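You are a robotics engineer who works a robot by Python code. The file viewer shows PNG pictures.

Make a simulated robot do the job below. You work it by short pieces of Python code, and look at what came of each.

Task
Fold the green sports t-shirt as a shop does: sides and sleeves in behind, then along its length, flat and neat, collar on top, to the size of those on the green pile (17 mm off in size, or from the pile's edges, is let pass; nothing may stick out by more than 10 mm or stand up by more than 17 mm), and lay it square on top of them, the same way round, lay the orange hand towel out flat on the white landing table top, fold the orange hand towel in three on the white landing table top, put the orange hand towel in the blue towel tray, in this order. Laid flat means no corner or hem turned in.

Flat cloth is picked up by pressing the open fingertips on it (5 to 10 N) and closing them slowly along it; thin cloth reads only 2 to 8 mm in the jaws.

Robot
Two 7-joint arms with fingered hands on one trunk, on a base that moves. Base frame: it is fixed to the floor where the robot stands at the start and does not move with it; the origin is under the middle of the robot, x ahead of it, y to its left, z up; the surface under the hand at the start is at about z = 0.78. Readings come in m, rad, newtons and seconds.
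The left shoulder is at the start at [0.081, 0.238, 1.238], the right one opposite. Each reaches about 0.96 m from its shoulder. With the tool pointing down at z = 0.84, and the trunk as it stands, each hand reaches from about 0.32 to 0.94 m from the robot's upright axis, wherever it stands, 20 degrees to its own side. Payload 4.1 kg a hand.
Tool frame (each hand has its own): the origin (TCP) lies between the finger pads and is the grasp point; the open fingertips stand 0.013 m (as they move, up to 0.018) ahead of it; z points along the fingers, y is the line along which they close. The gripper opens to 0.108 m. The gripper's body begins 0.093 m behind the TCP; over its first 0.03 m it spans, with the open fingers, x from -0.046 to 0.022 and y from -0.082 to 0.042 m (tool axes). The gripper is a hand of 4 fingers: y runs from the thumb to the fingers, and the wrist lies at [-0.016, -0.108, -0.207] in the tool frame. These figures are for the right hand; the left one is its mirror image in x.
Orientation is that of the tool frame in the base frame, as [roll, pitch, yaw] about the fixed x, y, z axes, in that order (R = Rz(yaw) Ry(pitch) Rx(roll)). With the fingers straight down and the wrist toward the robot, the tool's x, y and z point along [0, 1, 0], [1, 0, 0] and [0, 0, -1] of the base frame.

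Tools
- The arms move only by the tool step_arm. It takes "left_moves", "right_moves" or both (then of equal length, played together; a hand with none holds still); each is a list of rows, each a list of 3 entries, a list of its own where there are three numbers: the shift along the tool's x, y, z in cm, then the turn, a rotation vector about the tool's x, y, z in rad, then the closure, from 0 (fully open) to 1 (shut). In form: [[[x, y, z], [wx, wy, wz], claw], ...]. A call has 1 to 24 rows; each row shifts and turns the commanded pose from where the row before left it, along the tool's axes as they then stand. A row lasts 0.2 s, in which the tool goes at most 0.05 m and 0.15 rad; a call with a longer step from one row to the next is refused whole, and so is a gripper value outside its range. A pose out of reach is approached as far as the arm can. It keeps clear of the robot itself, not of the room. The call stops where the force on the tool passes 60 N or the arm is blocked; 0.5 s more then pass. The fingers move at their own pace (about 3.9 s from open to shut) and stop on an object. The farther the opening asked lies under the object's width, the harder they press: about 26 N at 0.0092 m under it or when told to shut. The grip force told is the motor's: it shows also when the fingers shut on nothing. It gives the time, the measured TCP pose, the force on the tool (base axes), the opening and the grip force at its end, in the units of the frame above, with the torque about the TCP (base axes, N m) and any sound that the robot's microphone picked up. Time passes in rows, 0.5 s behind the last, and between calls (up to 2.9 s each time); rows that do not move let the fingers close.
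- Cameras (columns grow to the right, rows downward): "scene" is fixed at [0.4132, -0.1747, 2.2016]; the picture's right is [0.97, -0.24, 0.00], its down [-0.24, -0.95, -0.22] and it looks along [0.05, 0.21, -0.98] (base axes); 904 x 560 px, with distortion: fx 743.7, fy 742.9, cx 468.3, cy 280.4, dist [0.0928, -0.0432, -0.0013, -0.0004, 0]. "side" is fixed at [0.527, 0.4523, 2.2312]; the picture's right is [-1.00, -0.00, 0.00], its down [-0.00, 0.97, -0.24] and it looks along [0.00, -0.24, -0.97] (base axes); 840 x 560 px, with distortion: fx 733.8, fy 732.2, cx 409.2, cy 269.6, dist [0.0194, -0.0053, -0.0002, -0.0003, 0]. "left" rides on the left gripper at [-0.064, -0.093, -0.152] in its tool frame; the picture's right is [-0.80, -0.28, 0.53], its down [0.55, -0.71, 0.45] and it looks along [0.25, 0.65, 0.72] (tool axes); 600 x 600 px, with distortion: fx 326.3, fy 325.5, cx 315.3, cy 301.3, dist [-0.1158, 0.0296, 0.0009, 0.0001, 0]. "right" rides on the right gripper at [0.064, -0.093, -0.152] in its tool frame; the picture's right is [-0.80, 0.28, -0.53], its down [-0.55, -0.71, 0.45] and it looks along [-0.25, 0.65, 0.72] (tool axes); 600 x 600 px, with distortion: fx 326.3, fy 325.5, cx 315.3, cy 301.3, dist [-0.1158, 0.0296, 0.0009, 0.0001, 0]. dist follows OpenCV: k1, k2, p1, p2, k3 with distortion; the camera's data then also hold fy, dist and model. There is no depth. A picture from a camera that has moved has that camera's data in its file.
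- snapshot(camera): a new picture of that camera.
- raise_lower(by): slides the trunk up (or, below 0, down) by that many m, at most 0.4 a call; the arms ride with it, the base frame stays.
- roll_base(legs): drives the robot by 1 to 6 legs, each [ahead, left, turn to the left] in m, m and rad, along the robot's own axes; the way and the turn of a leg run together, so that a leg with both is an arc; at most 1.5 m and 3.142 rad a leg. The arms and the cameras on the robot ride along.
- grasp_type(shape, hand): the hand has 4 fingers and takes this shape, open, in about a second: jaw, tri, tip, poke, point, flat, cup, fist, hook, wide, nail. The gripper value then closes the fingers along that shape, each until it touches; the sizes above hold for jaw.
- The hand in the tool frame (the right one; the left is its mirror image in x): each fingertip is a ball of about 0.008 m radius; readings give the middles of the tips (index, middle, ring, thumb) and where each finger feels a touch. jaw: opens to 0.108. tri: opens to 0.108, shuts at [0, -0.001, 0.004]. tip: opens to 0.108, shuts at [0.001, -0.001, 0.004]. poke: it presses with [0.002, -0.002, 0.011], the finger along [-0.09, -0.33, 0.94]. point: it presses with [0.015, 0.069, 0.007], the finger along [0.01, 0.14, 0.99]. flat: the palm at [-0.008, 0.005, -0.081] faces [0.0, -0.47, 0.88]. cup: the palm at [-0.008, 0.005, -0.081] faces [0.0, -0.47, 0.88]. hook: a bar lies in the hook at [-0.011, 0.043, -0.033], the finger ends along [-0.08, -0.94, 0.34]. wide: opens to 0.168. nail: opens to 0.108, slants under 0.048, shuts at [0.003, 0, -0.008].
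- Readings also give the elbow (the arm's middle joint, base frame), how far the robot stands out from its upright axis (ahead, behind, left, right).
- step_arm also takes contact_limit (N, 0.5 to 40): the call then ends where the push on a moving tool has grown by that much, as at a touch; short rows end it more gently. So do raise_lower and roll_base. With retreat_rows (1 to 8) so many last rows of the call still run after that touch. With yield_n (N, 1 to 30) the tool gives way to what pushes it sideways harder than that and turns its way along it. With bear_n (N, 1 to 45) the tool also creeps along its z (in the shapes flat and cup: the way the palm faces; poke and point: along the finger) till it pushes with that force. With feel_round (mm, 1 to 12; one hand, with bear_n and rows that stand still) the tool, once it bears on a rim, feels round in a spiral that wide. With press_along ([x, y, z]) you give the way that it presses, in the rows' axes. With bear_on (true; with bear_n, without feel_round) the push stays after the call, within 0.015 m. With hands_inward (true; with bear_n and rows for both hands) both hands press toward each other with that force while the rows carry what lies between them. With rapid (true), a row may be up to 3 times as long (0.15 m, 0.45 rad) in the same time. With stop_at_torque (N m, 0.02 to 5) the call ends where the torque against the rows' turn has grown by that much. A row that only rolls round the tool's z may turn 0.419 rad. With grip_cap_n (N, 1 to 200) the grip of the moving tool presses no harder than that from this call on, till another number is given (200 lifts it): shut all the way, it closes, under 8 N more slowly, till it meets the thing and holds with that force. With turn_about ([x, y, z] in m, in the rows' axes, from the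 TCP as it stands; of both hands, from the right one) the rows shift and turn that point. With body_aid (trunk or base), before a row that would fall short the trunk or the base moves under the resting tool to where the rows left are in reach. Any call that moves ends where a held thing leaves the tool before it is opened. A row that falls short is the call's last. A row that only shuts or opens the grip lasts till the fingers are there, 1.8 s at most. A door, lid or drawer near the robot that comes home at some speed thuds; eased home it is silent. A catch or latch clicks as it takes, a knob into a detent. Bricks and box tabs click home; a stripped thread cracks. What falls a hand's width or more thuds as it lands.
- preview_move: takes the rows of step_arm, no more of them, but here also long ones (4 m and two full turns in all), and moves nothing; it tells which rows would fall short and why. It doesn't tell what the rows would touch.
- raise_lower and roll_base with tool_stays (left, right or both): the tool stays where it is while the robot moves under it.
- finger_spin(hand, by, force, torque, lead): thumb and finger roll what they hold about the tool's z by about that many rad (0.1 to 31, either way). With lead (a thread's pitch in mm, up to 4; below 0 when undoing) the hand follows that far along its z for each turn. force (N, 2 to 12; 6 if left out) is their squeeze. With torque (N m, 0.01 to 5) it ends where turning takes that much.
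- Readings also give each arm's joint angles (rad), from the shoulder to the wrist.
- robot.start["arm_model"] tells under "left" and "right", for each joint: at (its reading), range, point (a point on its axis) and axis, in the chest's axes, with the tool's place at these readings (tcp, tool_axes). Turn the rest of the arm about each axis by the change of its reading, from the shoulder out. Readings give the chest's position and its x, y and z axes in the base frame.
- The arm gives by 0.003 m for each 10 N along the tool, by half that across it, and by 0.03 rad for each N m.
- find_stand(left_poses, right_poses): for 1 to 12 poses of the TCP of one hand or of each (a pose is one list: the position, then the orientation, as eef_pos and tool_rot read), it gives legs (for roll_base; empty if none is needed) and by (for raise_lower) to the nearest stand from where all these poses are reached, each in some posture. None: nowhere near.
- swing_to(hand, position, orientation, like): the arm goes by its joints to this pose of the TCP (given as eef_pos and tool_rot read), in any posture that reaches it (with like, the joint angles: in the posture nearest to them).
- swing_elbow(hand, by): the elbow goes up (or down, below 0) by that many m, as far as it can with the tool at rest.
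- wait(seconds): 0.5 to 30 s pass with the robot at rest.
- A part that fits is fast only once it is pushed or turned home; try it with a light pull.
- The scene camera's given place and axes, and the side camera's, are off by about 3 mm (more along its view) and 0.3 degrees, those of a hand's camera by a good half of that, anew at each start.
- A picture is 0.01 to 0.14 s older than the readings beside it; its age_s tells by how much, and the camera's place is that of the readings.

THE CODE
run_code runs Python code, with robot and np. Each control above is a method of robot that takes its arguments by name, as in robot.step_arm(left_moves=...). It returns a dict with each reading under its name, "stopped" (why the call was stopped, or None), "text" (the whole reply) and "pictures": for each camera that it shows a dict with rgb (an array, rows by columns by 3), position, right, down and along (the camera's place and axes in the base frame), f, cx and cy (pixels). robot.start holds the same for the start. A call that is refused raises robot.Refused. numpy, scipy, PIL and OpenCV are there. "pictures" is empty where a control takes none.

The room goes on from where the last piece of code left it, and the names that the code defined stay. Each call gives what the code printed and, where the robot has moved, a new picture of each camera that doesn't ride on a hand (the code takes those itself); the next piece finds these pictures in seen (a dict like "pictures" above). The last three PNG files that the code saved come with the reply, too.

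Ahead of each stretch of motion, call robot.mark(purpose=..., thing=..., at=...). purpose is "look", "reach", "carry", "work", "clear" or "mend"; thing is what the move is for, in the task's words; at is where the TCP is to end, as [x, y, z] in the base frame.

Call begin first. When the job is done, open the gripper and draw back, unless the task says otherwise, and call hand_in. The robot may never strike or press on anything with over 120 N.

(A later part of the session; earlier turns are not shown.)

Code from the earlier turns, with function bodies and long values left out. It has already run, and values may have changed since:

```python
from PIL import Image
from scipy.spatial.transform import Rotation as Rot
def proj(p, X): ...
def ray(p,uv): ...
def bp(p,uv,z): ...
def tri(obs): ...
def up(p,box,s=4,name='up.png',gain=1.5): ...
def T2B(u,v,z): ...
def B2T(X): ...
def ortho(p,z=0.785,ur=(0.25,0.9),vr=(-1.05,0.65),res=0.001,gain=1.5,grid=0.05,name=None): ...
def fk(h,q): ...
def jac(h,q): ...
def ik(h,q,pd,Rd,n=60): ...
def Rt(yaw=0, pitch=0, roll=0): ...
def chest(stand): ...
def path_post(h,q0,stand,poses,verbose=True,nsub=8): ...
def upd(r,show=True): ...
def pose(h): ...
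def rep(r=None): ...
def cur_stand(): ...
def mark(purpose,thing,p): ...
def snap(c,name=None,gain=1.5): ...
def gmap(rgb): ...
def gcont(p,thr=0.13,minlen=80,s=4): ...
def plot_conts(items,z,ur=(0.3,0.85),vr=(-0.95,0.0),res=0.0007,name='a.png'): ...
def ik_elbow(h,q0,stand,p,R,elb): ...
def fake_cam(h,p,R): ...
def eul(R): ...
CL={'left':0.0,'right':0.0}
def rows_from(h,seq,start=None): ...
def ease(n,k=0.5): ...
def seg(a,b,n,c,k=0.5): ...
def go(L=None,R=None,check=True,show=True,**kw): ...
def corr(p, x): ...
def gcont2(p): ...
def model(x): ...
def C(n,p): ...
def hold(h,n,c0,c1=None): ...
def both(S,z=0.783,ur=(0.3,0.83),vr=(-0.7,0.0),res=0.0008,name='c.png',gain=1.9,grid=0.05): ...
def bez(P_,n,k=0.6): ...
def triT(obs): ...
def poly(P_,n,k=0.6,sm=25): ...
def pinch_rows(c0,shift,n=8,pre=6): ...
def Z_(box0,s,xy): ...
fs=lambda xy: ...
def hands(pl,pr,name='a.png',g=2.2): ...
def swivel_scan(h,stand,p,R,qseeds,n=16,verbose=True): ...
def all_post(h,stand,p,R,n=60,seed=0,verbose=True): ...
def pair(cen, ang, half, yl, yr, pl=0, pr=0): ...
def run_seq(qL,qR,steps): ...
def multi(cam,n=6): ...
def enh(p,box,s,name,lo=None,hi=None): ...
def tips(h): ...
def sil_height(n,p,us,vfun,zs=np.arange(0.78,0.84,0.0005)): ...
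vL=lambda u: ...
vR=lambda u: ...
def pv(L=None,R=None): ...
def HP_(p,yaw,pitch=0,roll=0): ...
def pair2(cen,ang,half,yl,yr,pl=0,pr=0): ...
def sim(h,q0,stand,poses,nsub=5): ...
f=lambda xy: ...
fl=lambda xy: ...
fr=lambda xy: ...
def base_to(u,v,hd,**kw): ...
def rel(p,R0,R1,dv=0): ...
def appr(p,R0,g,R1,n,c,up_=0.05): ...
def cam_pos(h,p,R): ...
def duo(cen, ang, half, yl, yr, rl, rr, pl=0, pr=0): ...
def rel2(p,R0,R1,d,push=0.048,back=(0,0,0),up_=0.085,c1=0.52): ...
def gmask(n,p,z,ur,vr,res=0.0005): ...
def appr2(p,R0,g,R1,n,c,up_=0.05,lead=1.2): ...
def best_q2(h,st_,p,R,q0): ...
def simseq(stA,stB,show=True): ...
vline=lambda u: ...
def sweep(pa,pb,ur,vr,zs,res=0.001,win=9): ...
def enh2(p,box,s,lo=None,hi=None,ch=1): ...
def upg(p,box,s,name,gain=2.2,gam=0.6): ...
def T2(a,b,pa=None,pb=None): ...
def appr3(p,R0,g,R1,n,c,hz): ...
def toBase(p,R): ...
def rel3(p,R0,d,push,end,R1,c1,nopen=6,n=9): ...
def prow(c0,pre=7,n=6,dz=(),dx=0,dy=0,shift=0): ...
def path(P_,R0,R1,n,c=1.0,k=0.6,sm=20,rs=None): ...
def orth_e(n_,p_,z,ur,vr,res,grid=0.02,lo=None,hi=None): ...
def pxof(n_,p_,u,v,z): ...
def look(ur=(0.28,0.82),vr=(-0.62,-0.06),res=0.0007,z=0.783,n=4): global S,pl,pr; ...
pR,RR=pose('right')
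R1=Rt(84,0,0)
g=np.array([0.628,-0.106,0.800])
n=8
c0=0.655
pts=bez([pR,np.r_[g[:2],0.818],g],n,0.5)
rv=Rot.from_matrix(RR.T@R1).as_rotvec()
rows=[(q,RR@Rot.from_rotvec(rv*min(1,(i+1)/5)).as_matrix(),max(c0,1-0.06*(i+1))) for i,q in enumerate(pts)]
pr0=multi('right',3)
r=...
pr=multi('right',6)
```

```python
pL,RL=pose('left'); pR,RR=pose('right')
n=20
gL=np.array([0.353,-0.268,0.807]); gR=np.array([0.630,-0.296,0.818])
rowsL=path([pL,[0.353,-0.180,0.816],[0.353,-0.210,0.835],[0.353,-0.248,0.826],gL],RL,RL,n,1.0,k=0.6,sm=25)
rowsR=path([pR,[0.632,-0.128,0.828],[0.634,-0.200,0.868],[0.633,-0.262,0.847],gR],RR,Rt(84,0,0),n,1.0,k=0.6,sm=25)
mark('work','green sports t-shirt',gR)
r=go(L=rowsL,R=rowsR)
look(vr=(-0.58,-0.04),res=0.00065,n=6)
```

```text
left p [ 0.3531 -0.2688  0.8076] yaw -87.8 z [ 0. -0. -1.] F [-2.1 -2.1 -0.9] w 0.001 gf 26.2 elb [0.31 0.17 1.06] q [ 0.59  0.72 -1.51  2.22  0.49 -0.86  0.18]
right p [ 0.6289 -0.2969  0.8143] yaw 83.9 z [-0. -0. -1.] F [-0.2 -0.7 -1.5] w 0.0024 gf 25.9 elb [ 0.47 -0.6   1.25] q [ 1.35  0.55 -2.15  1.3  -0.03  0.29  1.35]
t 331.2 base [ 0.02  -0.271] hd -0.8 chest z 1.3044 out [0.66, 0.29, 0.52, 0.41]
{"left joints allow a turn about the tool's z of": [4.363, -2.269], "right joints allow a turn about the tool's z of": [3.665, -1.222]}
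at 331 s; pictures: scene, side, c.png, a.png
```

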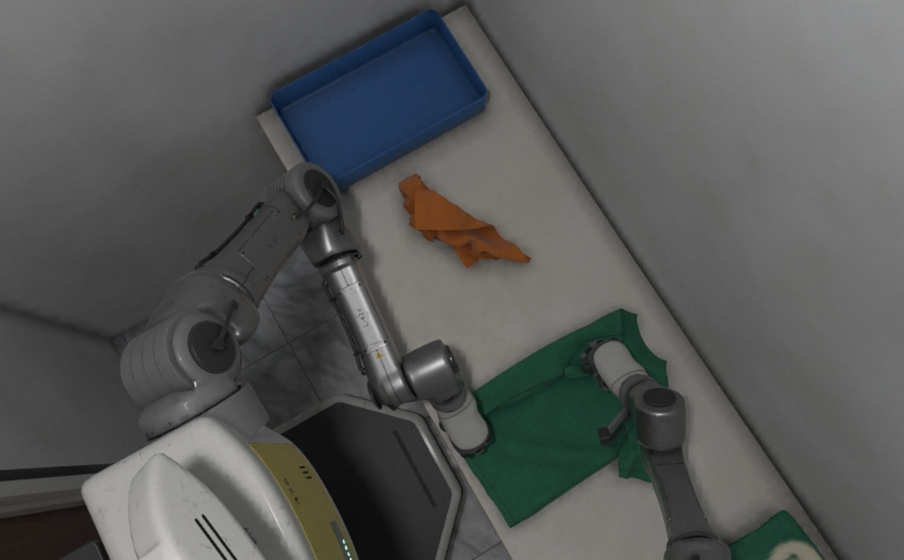

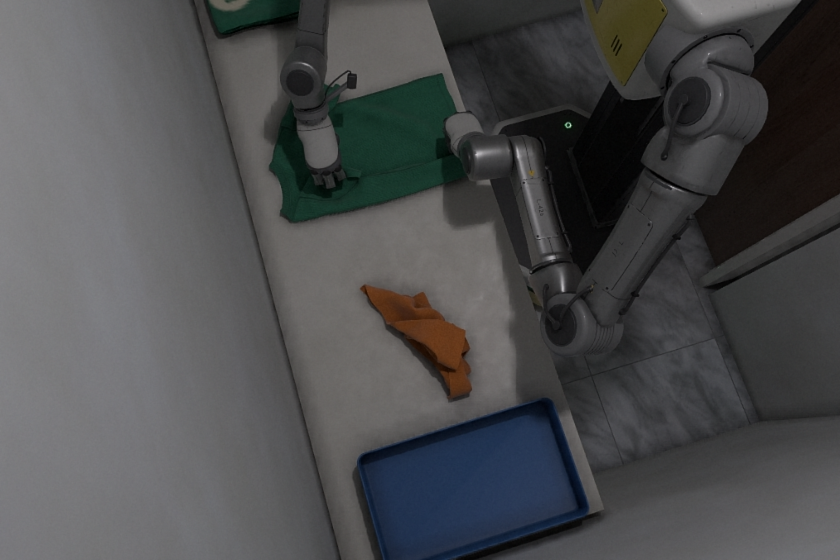

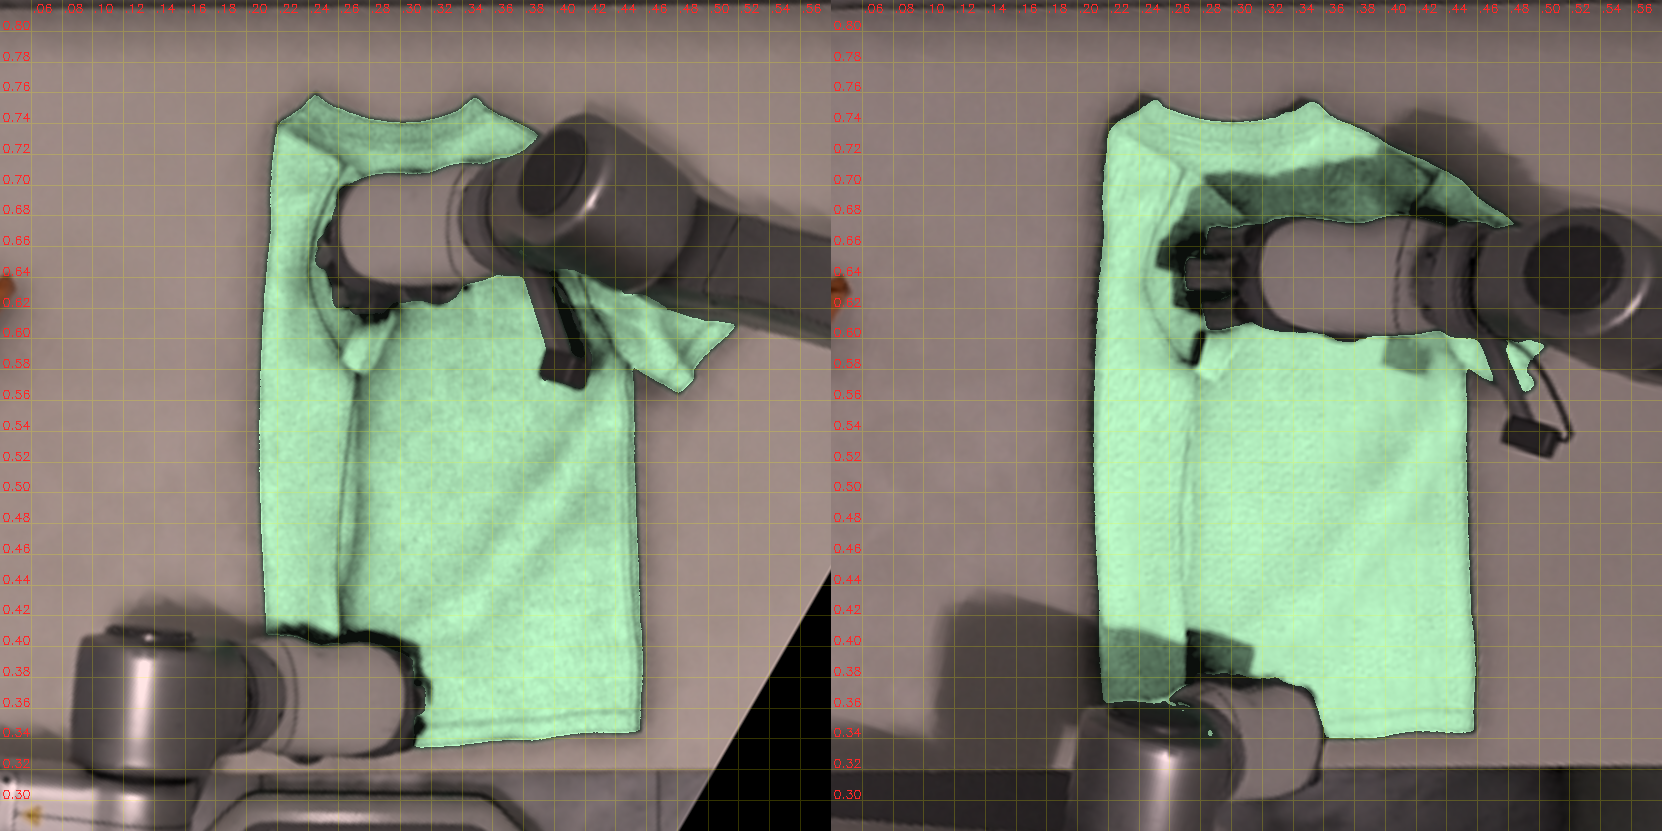

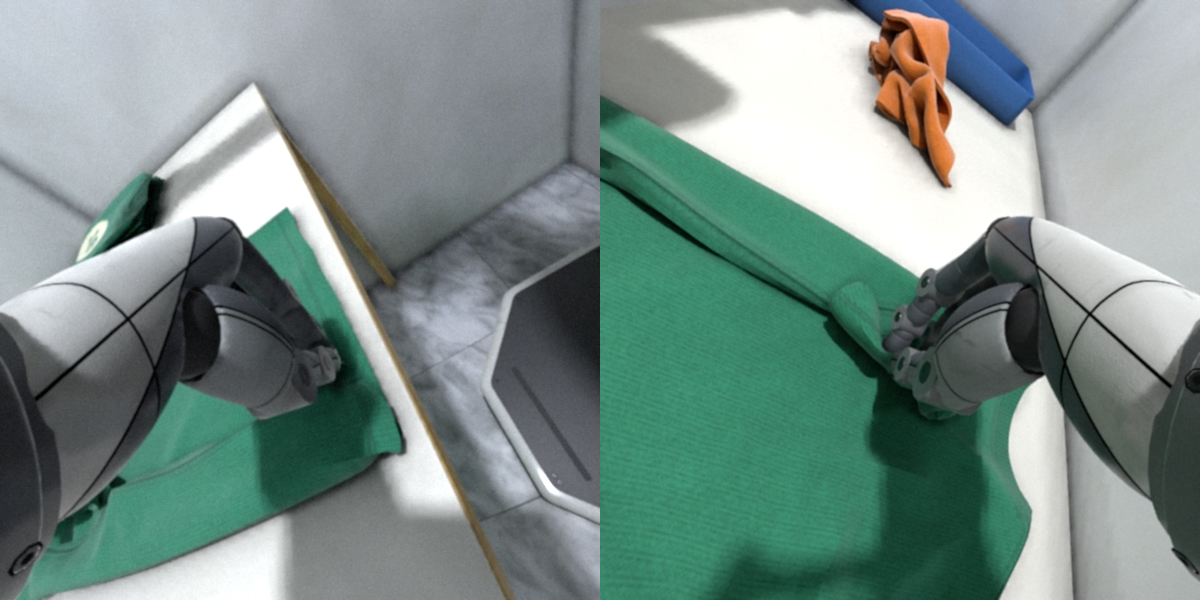

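```python
rep()
def sweep_rel(p,R0,d,adv,zs,end,R1,c1,back=0.0,nsw=10,n=7,copen=0.76):
    d=np.array(d,float); rows=[]
    f=np.array([0,0.02,0.07,0.16,0.29,0.44,0.60,0.75,0.88,1.0]) if nsw==10 else np.linspace(0,1,nsw)**1.6
    for i in range(nsw):
        q=p+d*(adv*f[i]-back*min(1,(i+1)/2)*(1-f[i])); q[2]=p[2]+(zs-p[2])*min(1,(i+1)/3)
        rows.append((q,R0,max(copen,1-0.052*(i+1))))
    p1=rows[-1][0]; end=np.array(end,float)
    pts=bez([p1,p1+d*0.02+[0,0,0.004],np.r_[(0.45*p1+0.55*end)[:2],end[2]],end],n,0.3)
    rv=Rot.from_matrix(R0.T@R1).as_rotvec()
    for i,(q,s) in enumerate(zip(pts,ease(n,0.7))): rows.append((q,R0@Rot.from_rotvec(rv*s).as_matrix(),copen+(c1-copen)*min(1,(i+1)/3)))
    return rows
pL,RL=pose('left'); pR,RR=pose('right')
eL=np.array([0.364,-0.40,0.845]); eR=np.array([0.622,-0.46,0.85])
rowsL=sweep_rel(pL,RL,[0,-1,0],0.045,0.8085,eL,RL,0.72)
rowsR=sweep_rel(pR,RR,[0.1,-0.995,0],0.062,0.811,eR,Rt(86,0,0),0.66,back=0.004)
print(np.round([np.r_[a[0],a[2],b[0],b[2]] for a,b in zip(rowsL,rowsR)],3))
mark('clear','green sports t-shirt',eR)
r=go(L=rowsL,R=rowsR)
look(vr=(-0.58,-0.10),res=0.00065,n=6)
```

```text
left p [ 0.3531 -0.2688  0.8076] yaw -87.8 z [ 0. -0. -1.] F [-2.1 -2.1 -0.9] w 0.001 gf 26.2 elb [0.31 0.17 1.06] q [ 0.59  0.72 -1.51  2.22  0.49 -0.86  0.18]
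right p [ 0.6289 -0.2969  0.8143] yaw 83.9 z [-0. -0. -1.] F [-0.2 -0.7 -1.5] w 0.0024 gf 25.9 elb [ 0.47 -0.6   1.25] q [ 1.35  0.55 -2.15  1.3  -0.03  0.29  1.35]
t 331.2 base [ 0.02  -0.271] hd -0.8 chest z 1.3044 out [0.66, 0.29, 0.52, 0.41]
[[ 0.353 -0.269  0.808  0.948  0.629 -0.295  0.813  0.948]
 [ 0.353 -0.27   0.808  0.896  0.629 -0.294  0.812  0.896]
 [ 0.353 -0.272  0.808  0.844  0.629 -0.298  0.811  0.844]
 [ 0.353 -0.276  0.808  0.792  0.63  -0.303  0.811  0.792]
 [ 0.353 -0.282  0.808  0.76   0.63  -0.312  0.811  0.76 ]
 [ 0.353 -0.289  0.808  0.76   0.631 -0.322  0.811  0.76 ]
 [ 0.353 -0.296  0.808  0.76   0.632 -0.332  0.811  0.76 ]
 [ 0.353 -0.303  0.808  0.76   0.633 -0.342  0.811  0.76 ]
 [ 0.353 -0.308  0.808  0.76   0.634 -0.351  0.811  0.76 ]
 [ 0.353 -0.314  0.808  0.76   0.635 -0.359  0.811  0.76 ]
 [ 0.354 -0.324  0.812  0.747  0.635 -0.37   0.816  0.727]
 [ 0.355 -0.336  0.819  0.733  0.634 -0.384  0.823  0.693]
 [ 0.357 -0.348  0.827  0.72   0.632 -0.399  0.832  0.66 ]
 [ 0.359 -0.362  0.835  0.72   0.629 -0.416  0.84   0.66 ]
 [ 0.361 -0.376  0.841  0.72   0.626 -0.432  0.846  0.66 ]
 [ 0.363 -0.389  0.844  0.72   0.624 -0.447  0.849  0.66 ]
 [ 0.364 -0.4    0.845  0.72   0.622 -0.46   0.85   0.66 ]]
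left p [ 0.3635 -0.3996  0.8443] yaw -87.9 z [ 0. -0. -1.] F [-1.6 -2.8 -1.9] w 0.0297 gf 0.1 elb [0.36 0.05 1.03] q [ 0.71  0.39 -1.47  2.09  0.54 -1.04  0.3 ]
right p [ 0.6228 -0.4606  0.8503] yaw 85.9 z [ 0. -0. -1.] F [ 0.5  0.6 -1.4] w 0.036 gf 0.1 elb [ 0.43 -0.72  1.29] q [ 1.34  0.88 -2.15  1.4  -0.11  0.48  1.2 ]
t 335.7 base [ 0.02  -0.271] hd -0.8 chest z 1.3044 out [0.67, 0.29, 0.39, 0.52]
{"left joints allow a turn about the tool's z of": [3.665, -1.571], "right joints allow a turn about the tool's z of": [3.316, -4.887]}
at 336 s; pictures: scene, side, c.png, a.png
```

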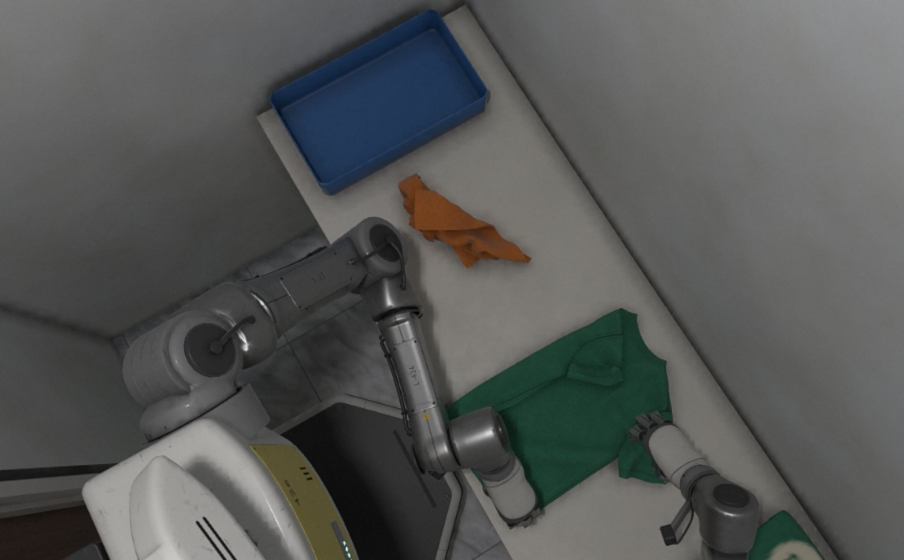

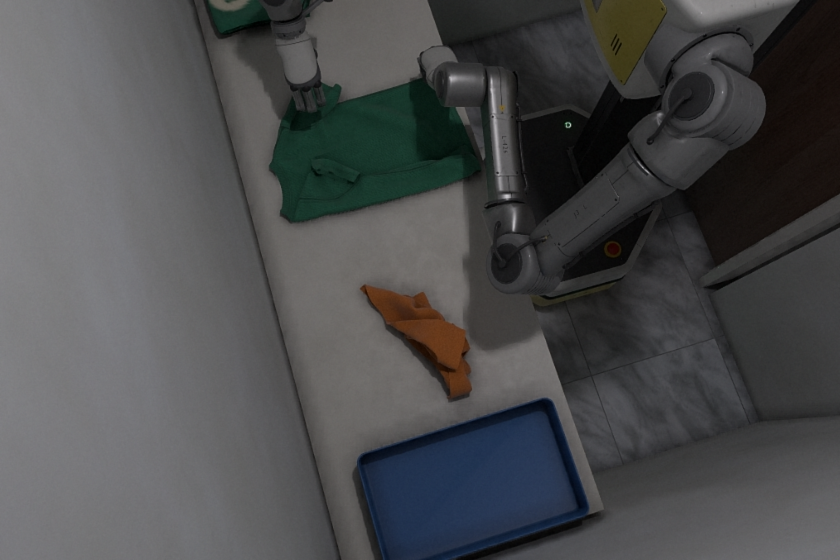

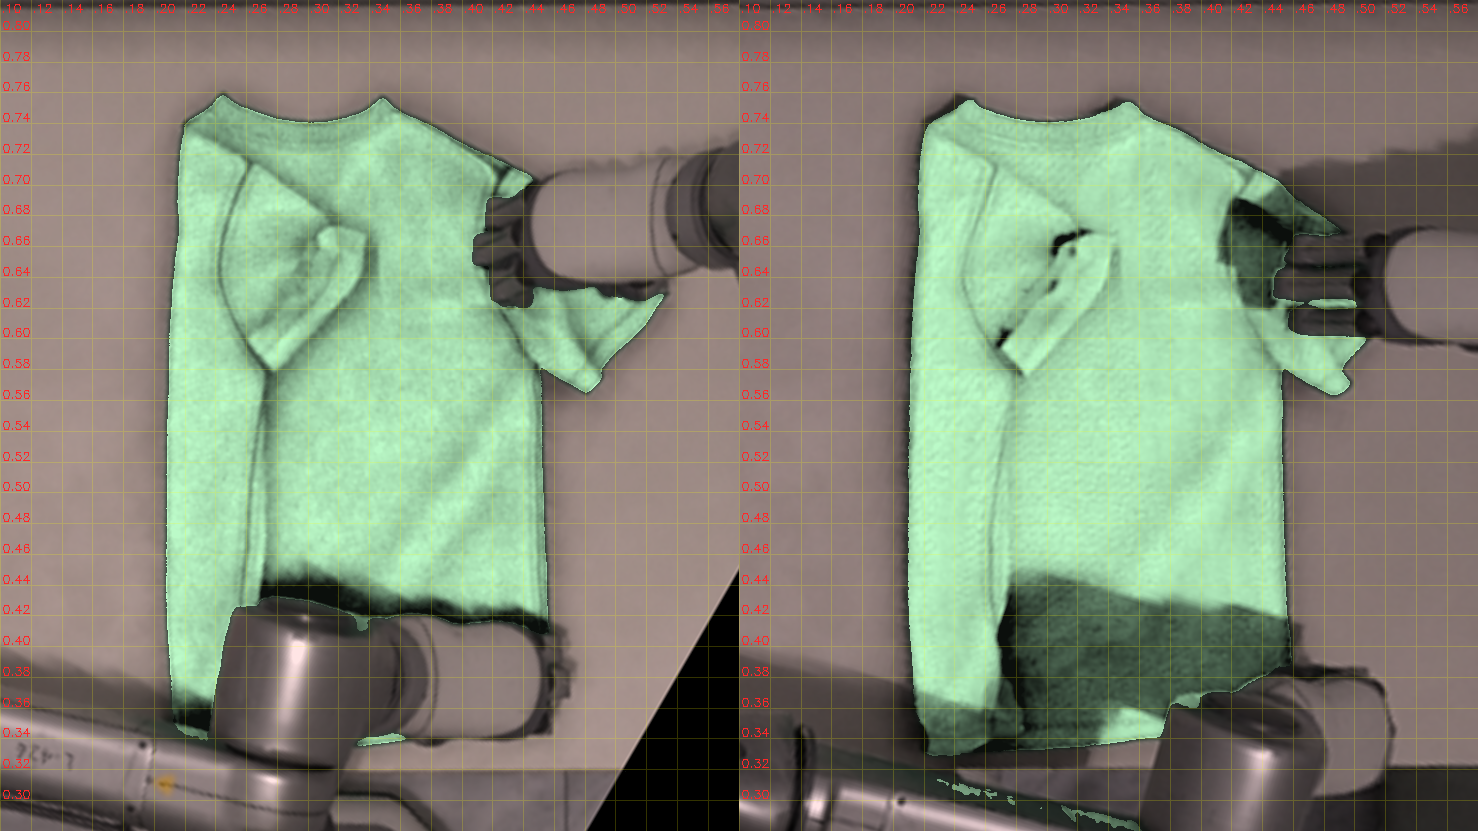

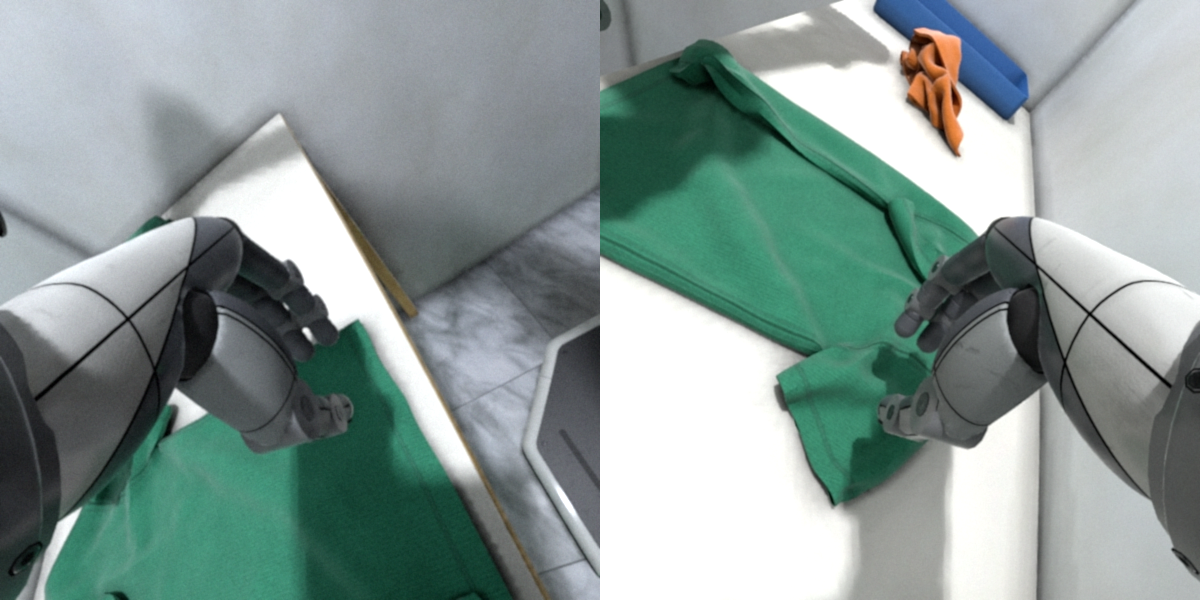

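```python
rep()
pr=multi('right',10); S={n_:multi(n_,10) for n_ in('scene','side')}
a=upg(pr,(40,20,380,300),4,None,gain=2.2,gam=0.6); Image.fromarray(a).save('a.png')
Image.fromarray(np.hstack([orth_e(n_,S[n_],0.795,(0.55,0.77),(-0.38,-0.19),0.00026,grid=0.01) for n_ in('scene','side')])).save('b.png')
Image.fromarray(orth_e('side',S['side'],0.795,(0.31,0.50),(-0.34,-0.19),0.00022,grid=0.01)).save('c.png')
```

```text
left p [ 0.3635 -0.3996  0.8443] yaw -87.9 z [ 0. -0. -1.] F [-1.6 -2.8 -1.9] w 0.0297 gf 0.1 elb [0.36 0.05 1.03] q [ 0.71  0.39 -1.47  2.09  0.54 -1.04  0.3 ]
right p [ 0.6228 -0.4606  0.8503] yaw 85.9 z [ 0. -0. -1.] F [ 0.5  0.6 -1.4] w 0.036 gf 0.1 elb [ 0.43 -0.72  1.29] q [ 1.34  0.88 -2.15  1.4  -0.11  0.48  1.2 ]
t 335.7 base [ 0.02  -0.271] hd -0.8 chest z 1.3044 out [0.67, 0.29, 0.39, 0.52]
at 336 s; pictures: a.png, b.png, c.png
```

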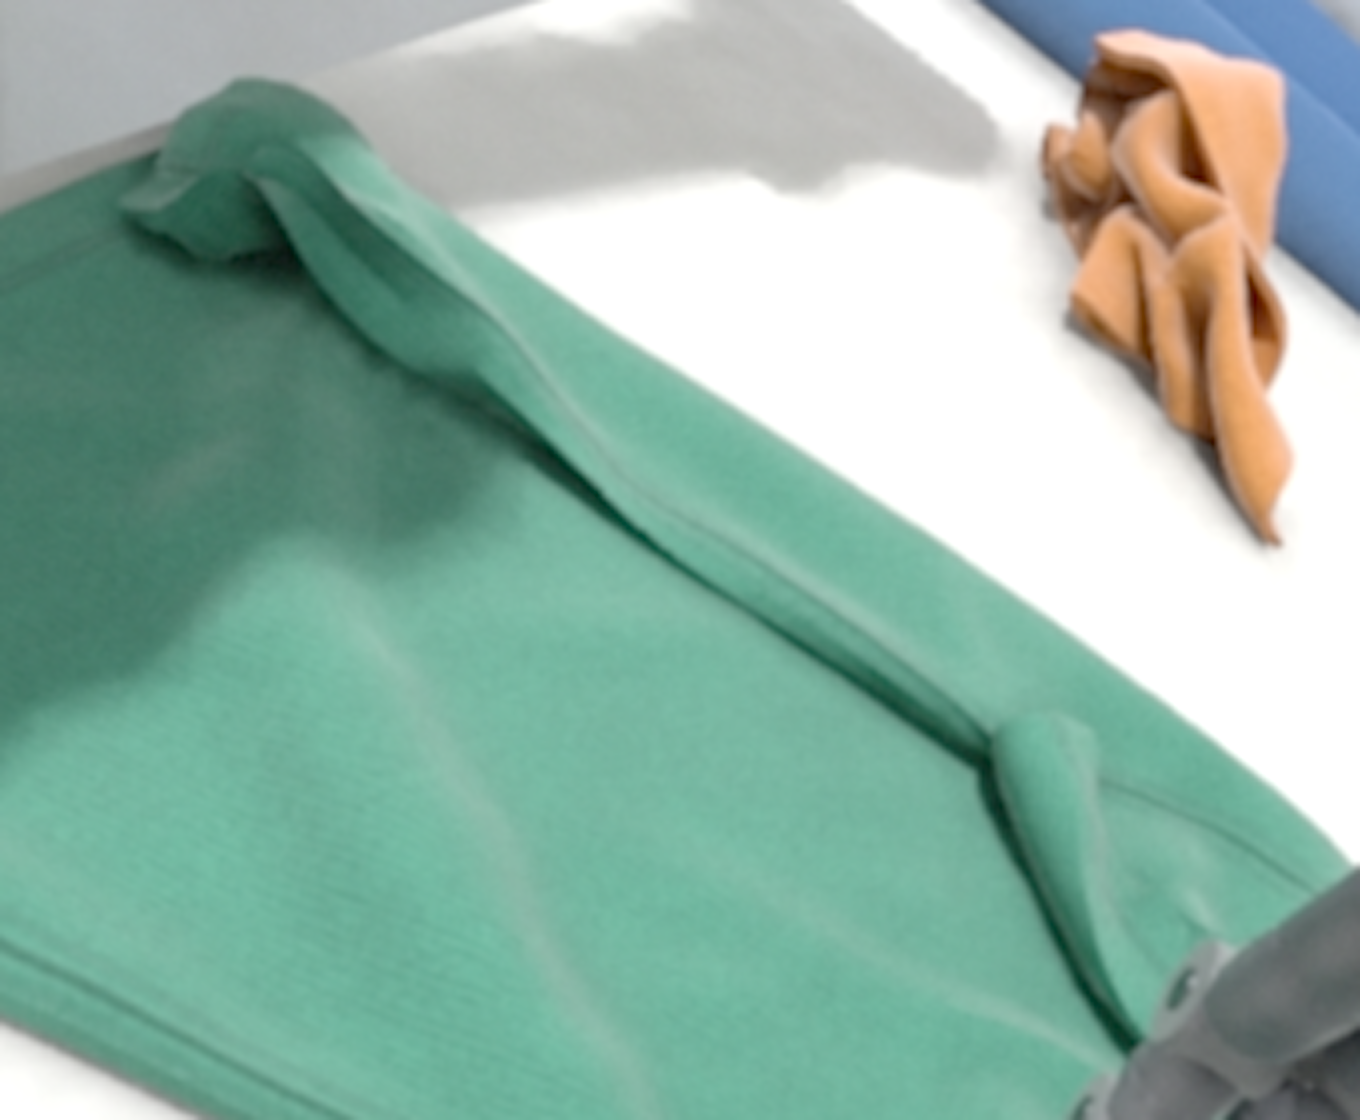

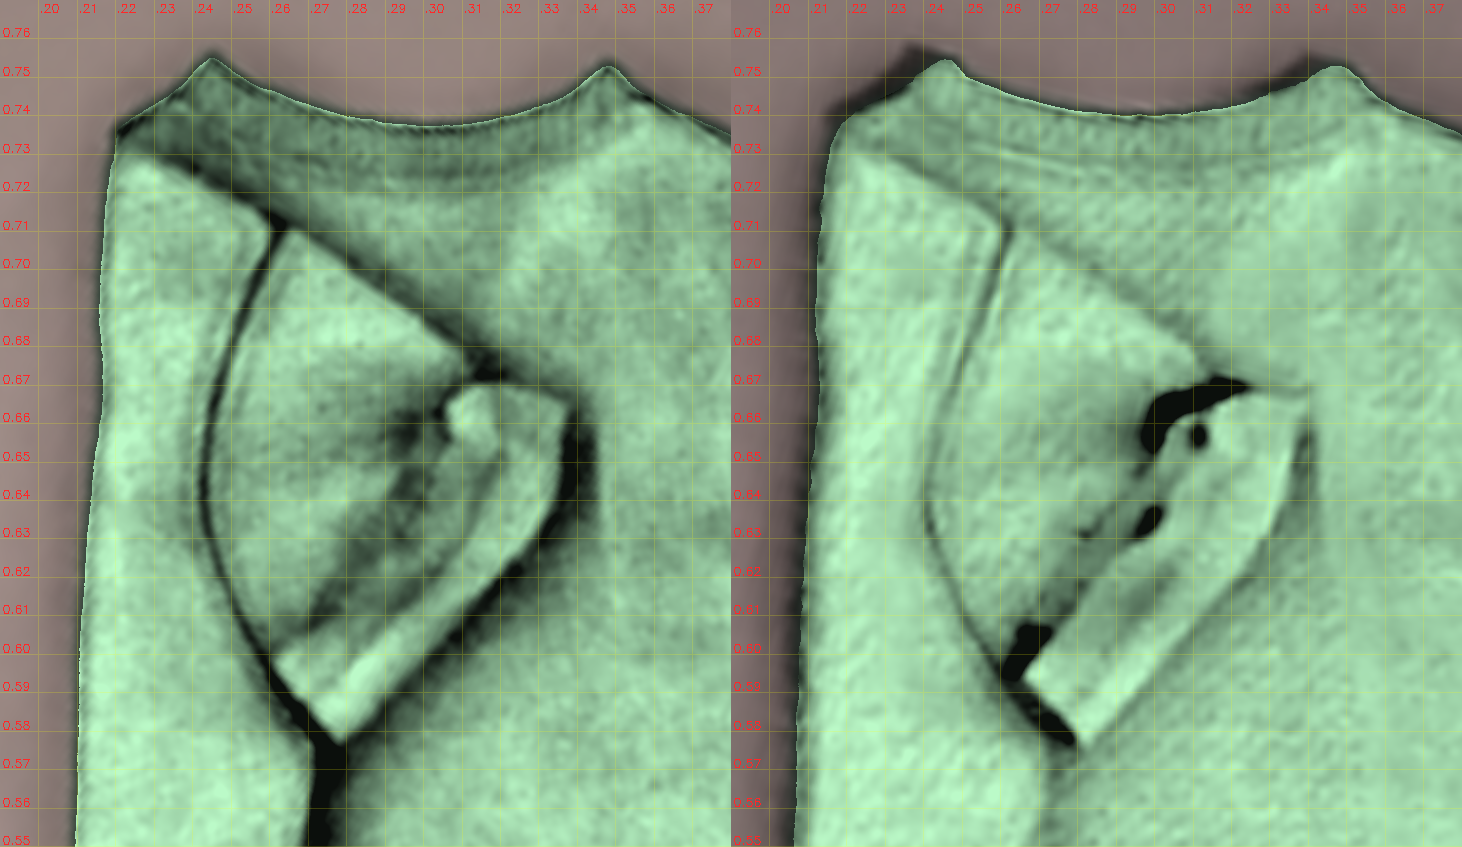

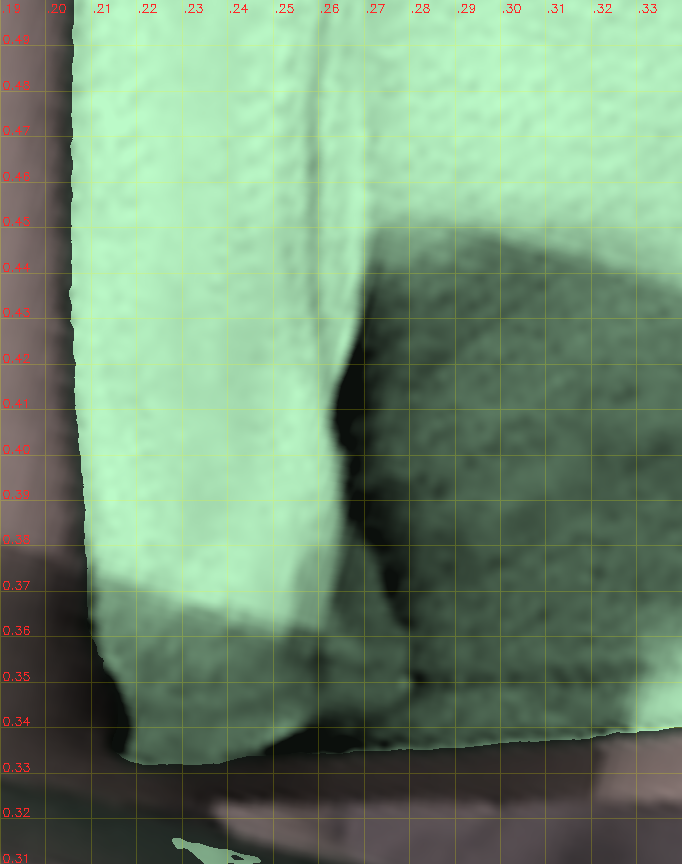

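```python
pL,RL=pose('left'); pR,RR=pose('right')
gL=np.array([0.364,-0.236,0.803]); gR=np.array([0.657,-0.272,0.803]); n=11
RL1=Rt(-90,3,0); RR1=Rt(60,0,0)
def down(p,R0,g,R1,n,c0,c1,hz=0.05):
    pts=bez([p,np.r_[(0.4*p+0.6*g)[:2],max(p[2],g[2]+hz)],g+[0,0,hz],g],n,0.7)
    rv=Rot.from_matrix(R0.T@R1).as_rotvec(); s=np.minimum(1,ease(n,0.6)*1.25)
    return [(q,R0@Rot.from_rotvec(rv*a).as_matrix(),c0+(c1-c0)*min(1,(i+1)/(n-4))) for i,(q,a) in enumerate(zip(pts,s))]
mark('mend','green sports t-shirt',gR)
r=go(L=down(pL,RL,gL,RL1,n,0.72,0.9),R=down(pR,RR,gR,RR1,n,0.66,0.9))
print(tips('left'),tips('right'))
pl=multi('left',4); pr=multi('right',4)
Image.fromarray(np.hstack([upg(pl,(200,280,440,520),3,None,gain=2.4,gam=0.6),upg(pr,(140,280,380,520),3,None,gain=2.4,gam=0.6)])).save('a.png')
```

```text
left p [ 0.3642 -0.2349  0.8037] yaw -89.8 z [ 0.   -0.05 -1.  ] F [-1.3 -1.6  1.2] w 0.0105 gf 0.1 elb [0.3  0.21 1.08] q [ 0.58  0.83 -1.49  2.22  0.6  -0.72  0.04]
right p [ 0.6562 -0.2717  0.803 ] yaw 60.2 z [-0.01 -0.   -1.  ] F [ 0.3 -0.1  0. ] w 0.0115 gf 0.0 elb [ 0.47 -0.59  1.24] q [ 1.34  0.49 -2.15  1.34  0.12 -0.04  1.56]
t 339.1 base [ 0.02  -0.271] hd -0.8 chest z 1.3044 out [0.7, 0.29, 0.55, 0.39]
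{"left joints allow a turn about the tool's z of": [4.363, -2.269], "right joints allow a turn about the tool's z of": [2.793, -1.047]}
[[ 0.35550259 -0.24758931  0.79920833]
 [ 0.37450278 -0.24761724  0.79941295]
 [ 0.39080743 -0.24900926  0.80468939]
 [ 0.36411692 -0.2214189   0.79943879]] [[ 0.65602518 -0.25754008  0.79898503]
 [ 0.67089691 -0.26537231  0.79831568]
 [ 0.68674367 -0.274553    0.80174279]
 [ 0.64963859 -0.28338011  0.80024778]]
at 339 s; pictures: scene, side, a.png
```

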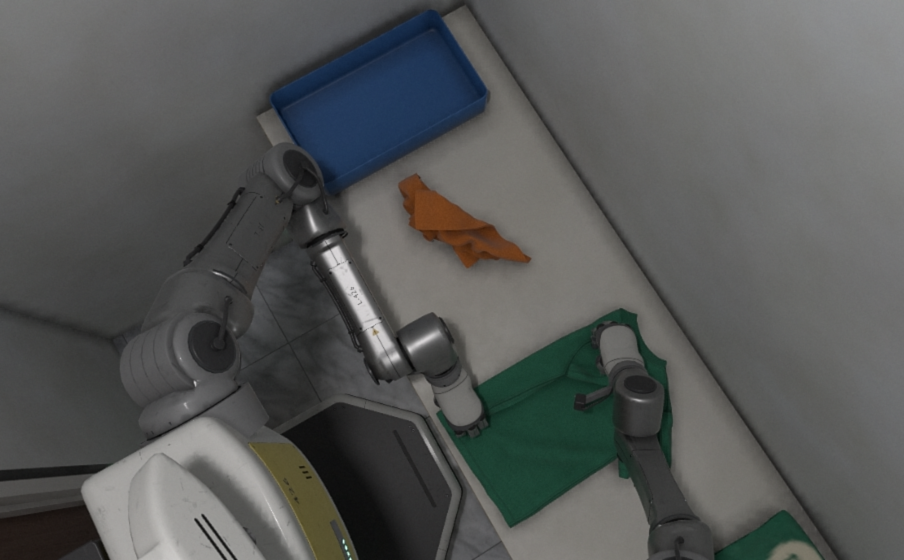

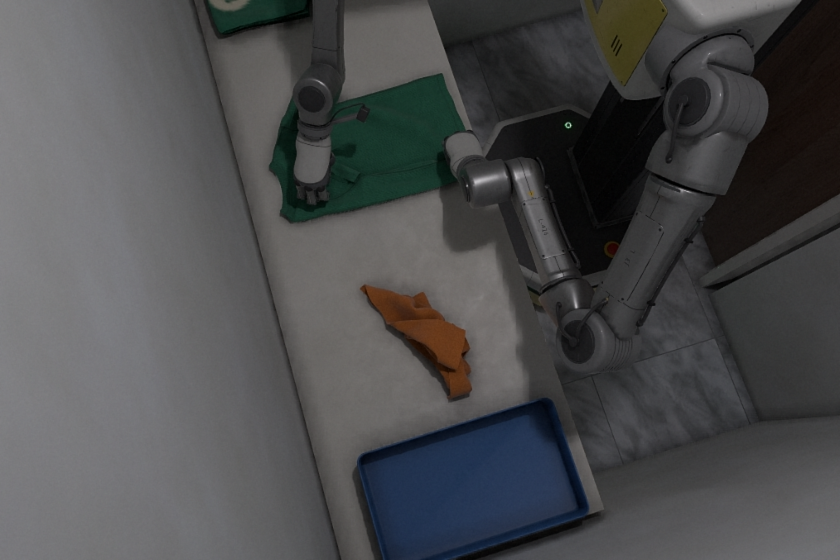

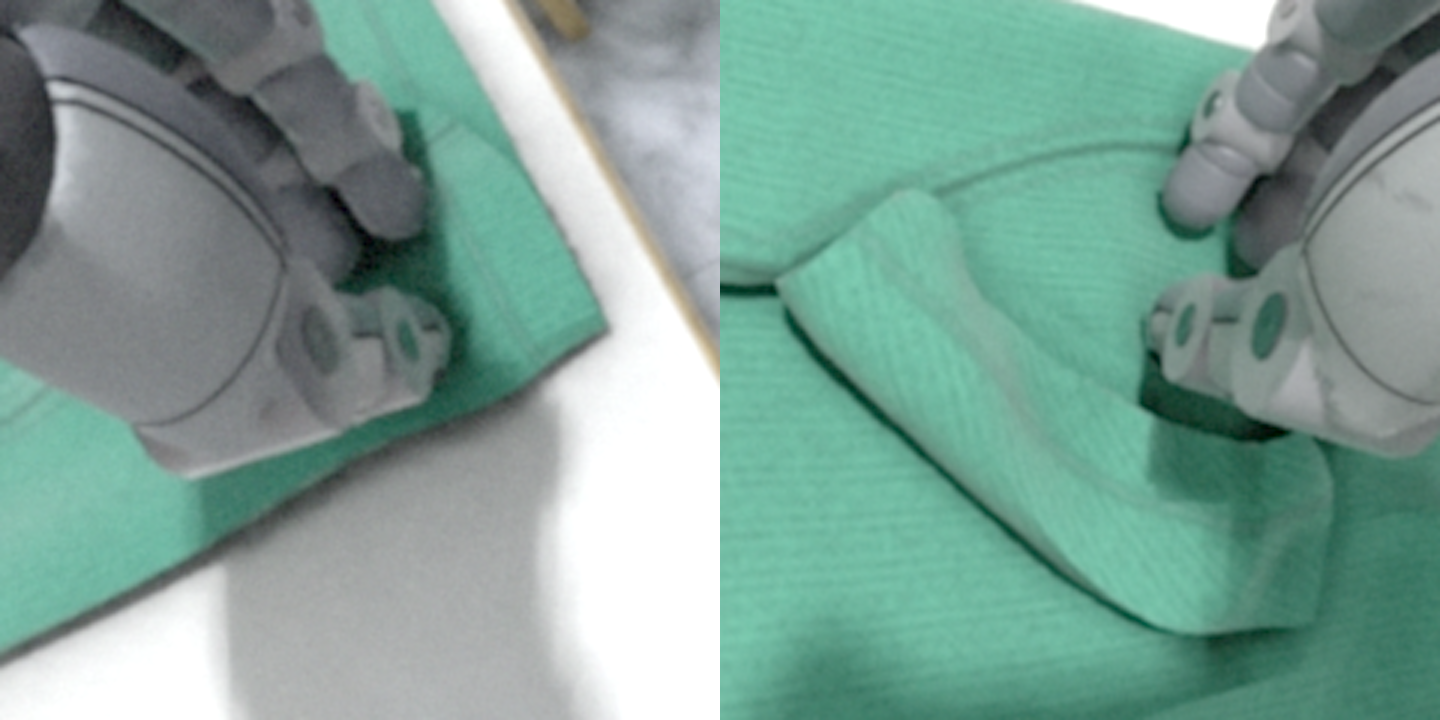

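```python
n=14
def spread(c0,c1,sgn,n,pre=(0.3,0.2,0,0,0)):
    return [[[0,0,z],[0,0,0],c0] for z in pre]+[[[0,sgn*(c0-c1)*10.8/2/n,0.0],[0,0,0],c0+(c1-c0)*(i+1)/n] for i in range(n)]+[[[0,0,0],[0,0,0],c1]]
mark('mend','green sports t-shirt',[0.637,-0.305,0.796])
r=upd(robot.step_arm(left_moves=spread(0.9,0.44,+1,n),right_moves=spread(0.9,0.20,-1,n),bear_n=3)); CL['left']=0.44; CL['right']=0.2
print(tips('left'),tips('right'))
look(vr=(-0.58,-0.10),res=0.00065,n=4)
```

```text
left p [ 0.3644 -0.2621  0.7941] yaw -89.7 z [ 0.   -0.05 -1.  ] F [-0.7 -0.3  1.5] w 0.0637 gf 0.0 elb [0.31 0.18 1.06] q [ 0.58  0.75 -1.48  2.17  0.57 -0.74  0.06]
right p [ 0.6377 -0.3043  0.7959] yaw 60.2 z [-0.  0. -1.] F [ 0.6 -0.4  4.5] w 0.0882 gf 0.1 elb [ 0.46 -0.62  1.23] q [ 1.29  0.58 -2.1   1.42  0.06 -0.08  1.52]
t 343.7 base [ 0.02  -0.271] hd -0.8 chest z 1.3045 out [0.69, 0.29, 0.53, 0.43]
{"left joints allow a turn about the tool's z of": [4.538, -2.094], "right joints allow a turn about the tool's z of": [3.142, -1.396]}
[[ 0.35531657 -0.30253472  0.79224054]
 [ 0.37381122 -0.30126564  0.79171398]
 [ 0.39139215 -0.29959083  0.79697192]
 [ 0.36839252 -0.2212687   0.79001489]] [[ 0.65455144 -0.25583726  0.79159908]
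 [ 0.6724276  -0.26446738  0.79206171]
 [ 0.68691968 -0.27358393  0.79532639]
 [ 0.61796012 -0.35208306  0.79170491]]
at 344 s; pictures: scene, side, c.png, a.png
```

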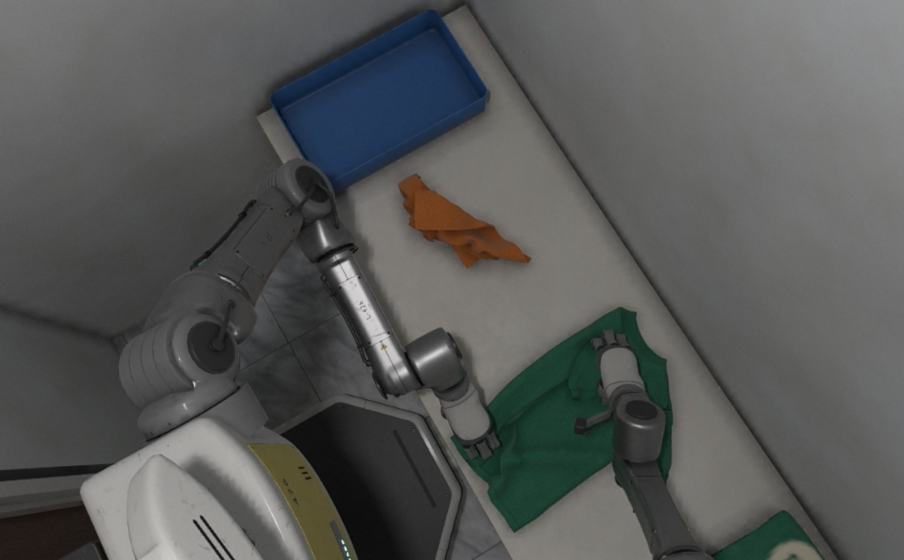

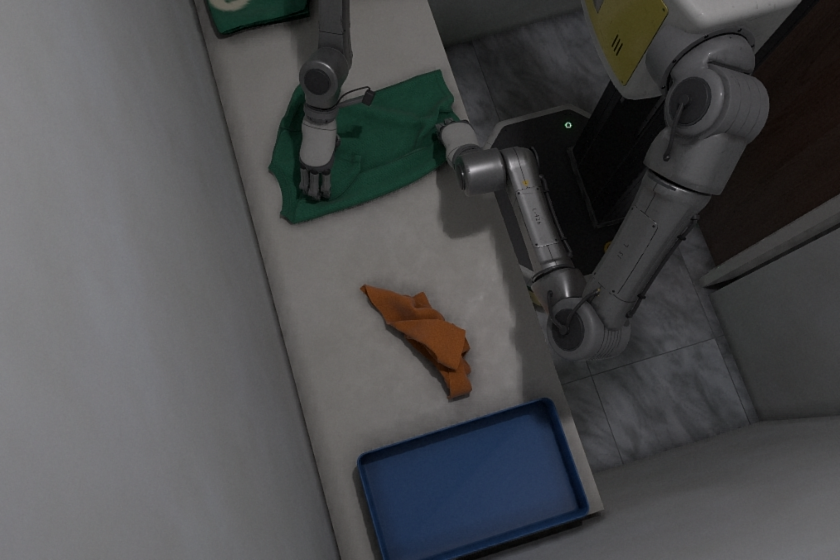

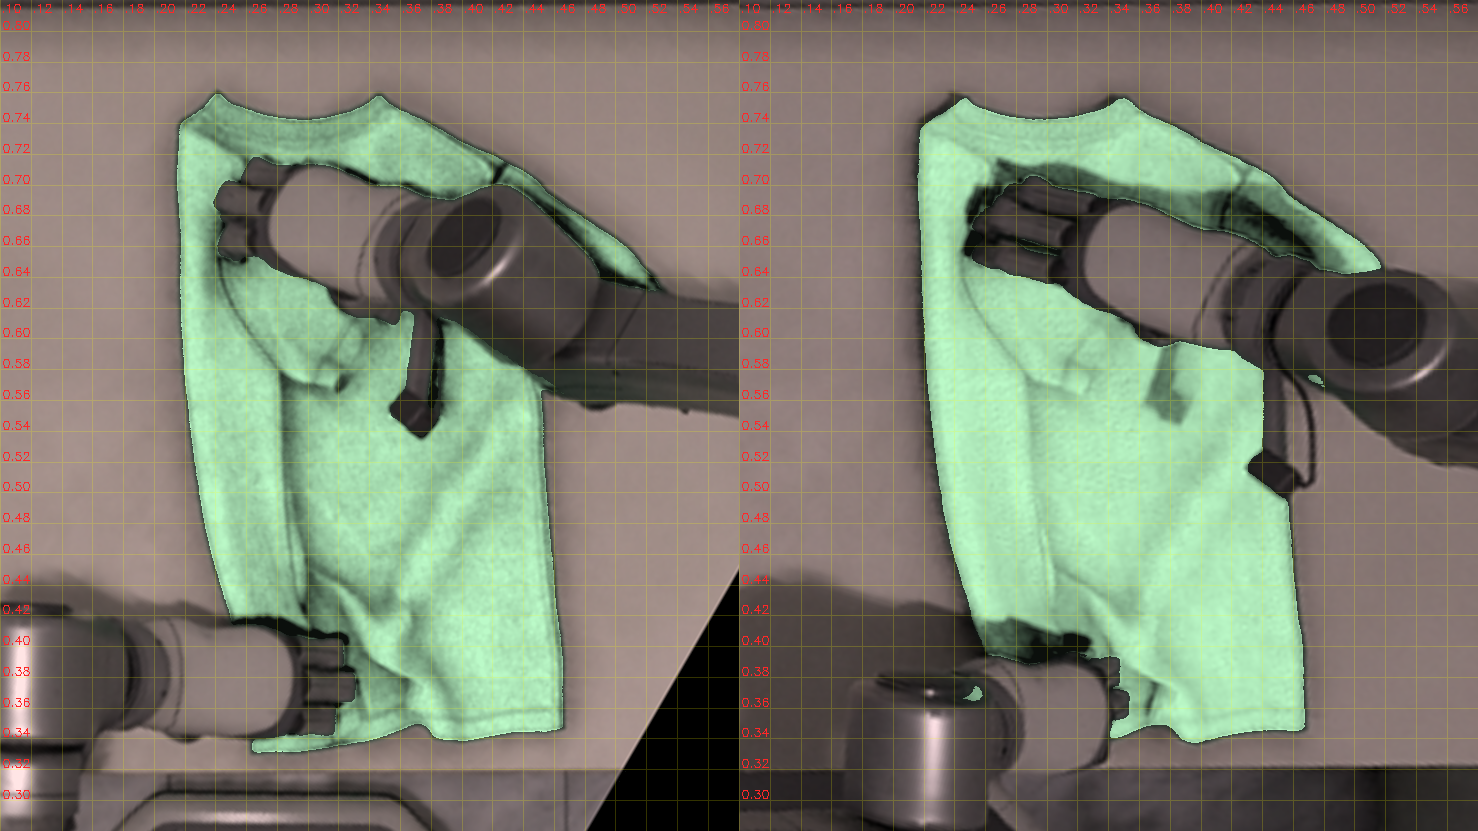

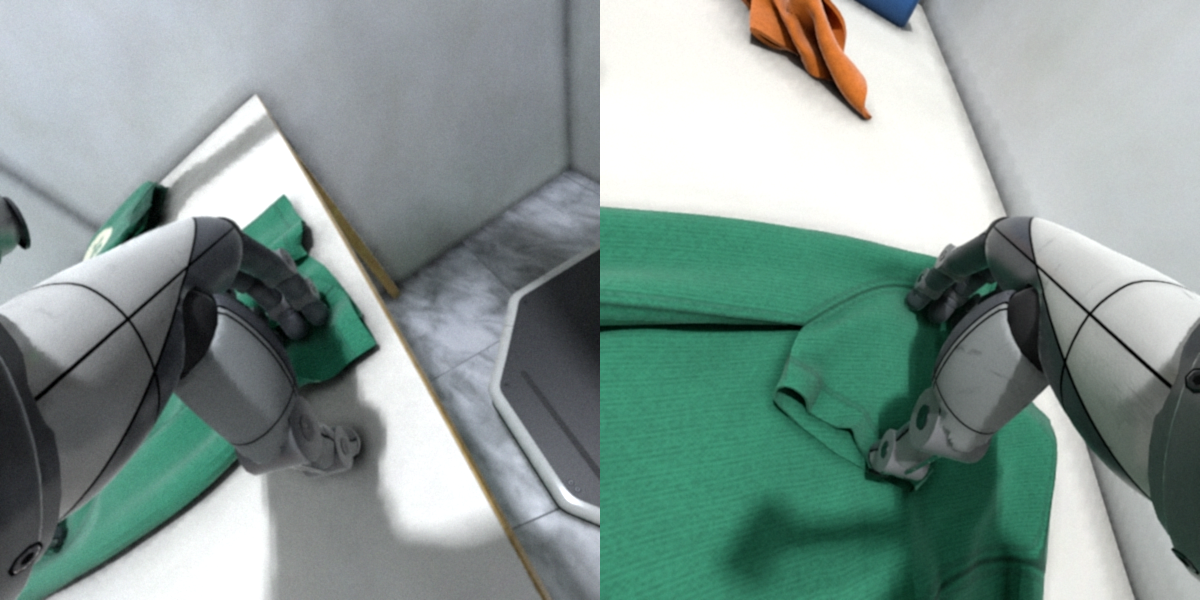

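```python
e=np.diff(np.r_[0,ease(9,0.7)])
rows=[[[0,0,-0.18],[np.radians(2.5),0,0],0.44]]*2+[[[0,0,0],[0,0,0],0.44]]*2+[[[0,-5.3*float(a),0.18*float(a)],[0,0,0],0.44] for a in e]
mark('mend','green sports t-shirt',[0.364,-0.209,0.797])
r=upd(robot.step_arm(left_moves=rows,bear_n=3))
print(tips('left'))
look(vr=(-0.58,-0.10),res=0.00065,n=4)
```

```text
left p [ 0.3639 -0.2098  0.797 ] yaw -89.7 z [ 0.    0.03 -1.  ] F [-1.6 -2.5  2.3] w 0.0602 gf 0.1 elb [0.3  0.22 1.09] q [ 0.59  0.86 -1.5   2.23  0.6  -0.77  0.04]
right p [ 0.638  -0.3036  0.7958] yaw 60.2 z [-0.  0. -1.] F [1.9 1.5 3.2] w 0.0759 gf 0.6 elb [ 0.46 -0.62  1.23] q [ 1.29  0.58 -2.11  1.42  0.06 -0.08  1.52]
t 346.8 base [ 0.02  -0.271] hd -0.8 chest z 1.3044 out [0.69, 0.29, 0.56, 0.43]
{"left joints allow a turn about the tool's z of": [4.363, -2.618]}
[[ 0.35514194 -0.24783834  0.79186141]
 [ 0.37364181 -0.24794865  0.79221149]
 [ 0.39092513 -0.24737999  0.79687769]
 [ 0.36703337 -0.17202528  0.79481347]]
at 347 s; pictures: scene, side, c.png, a.png
```

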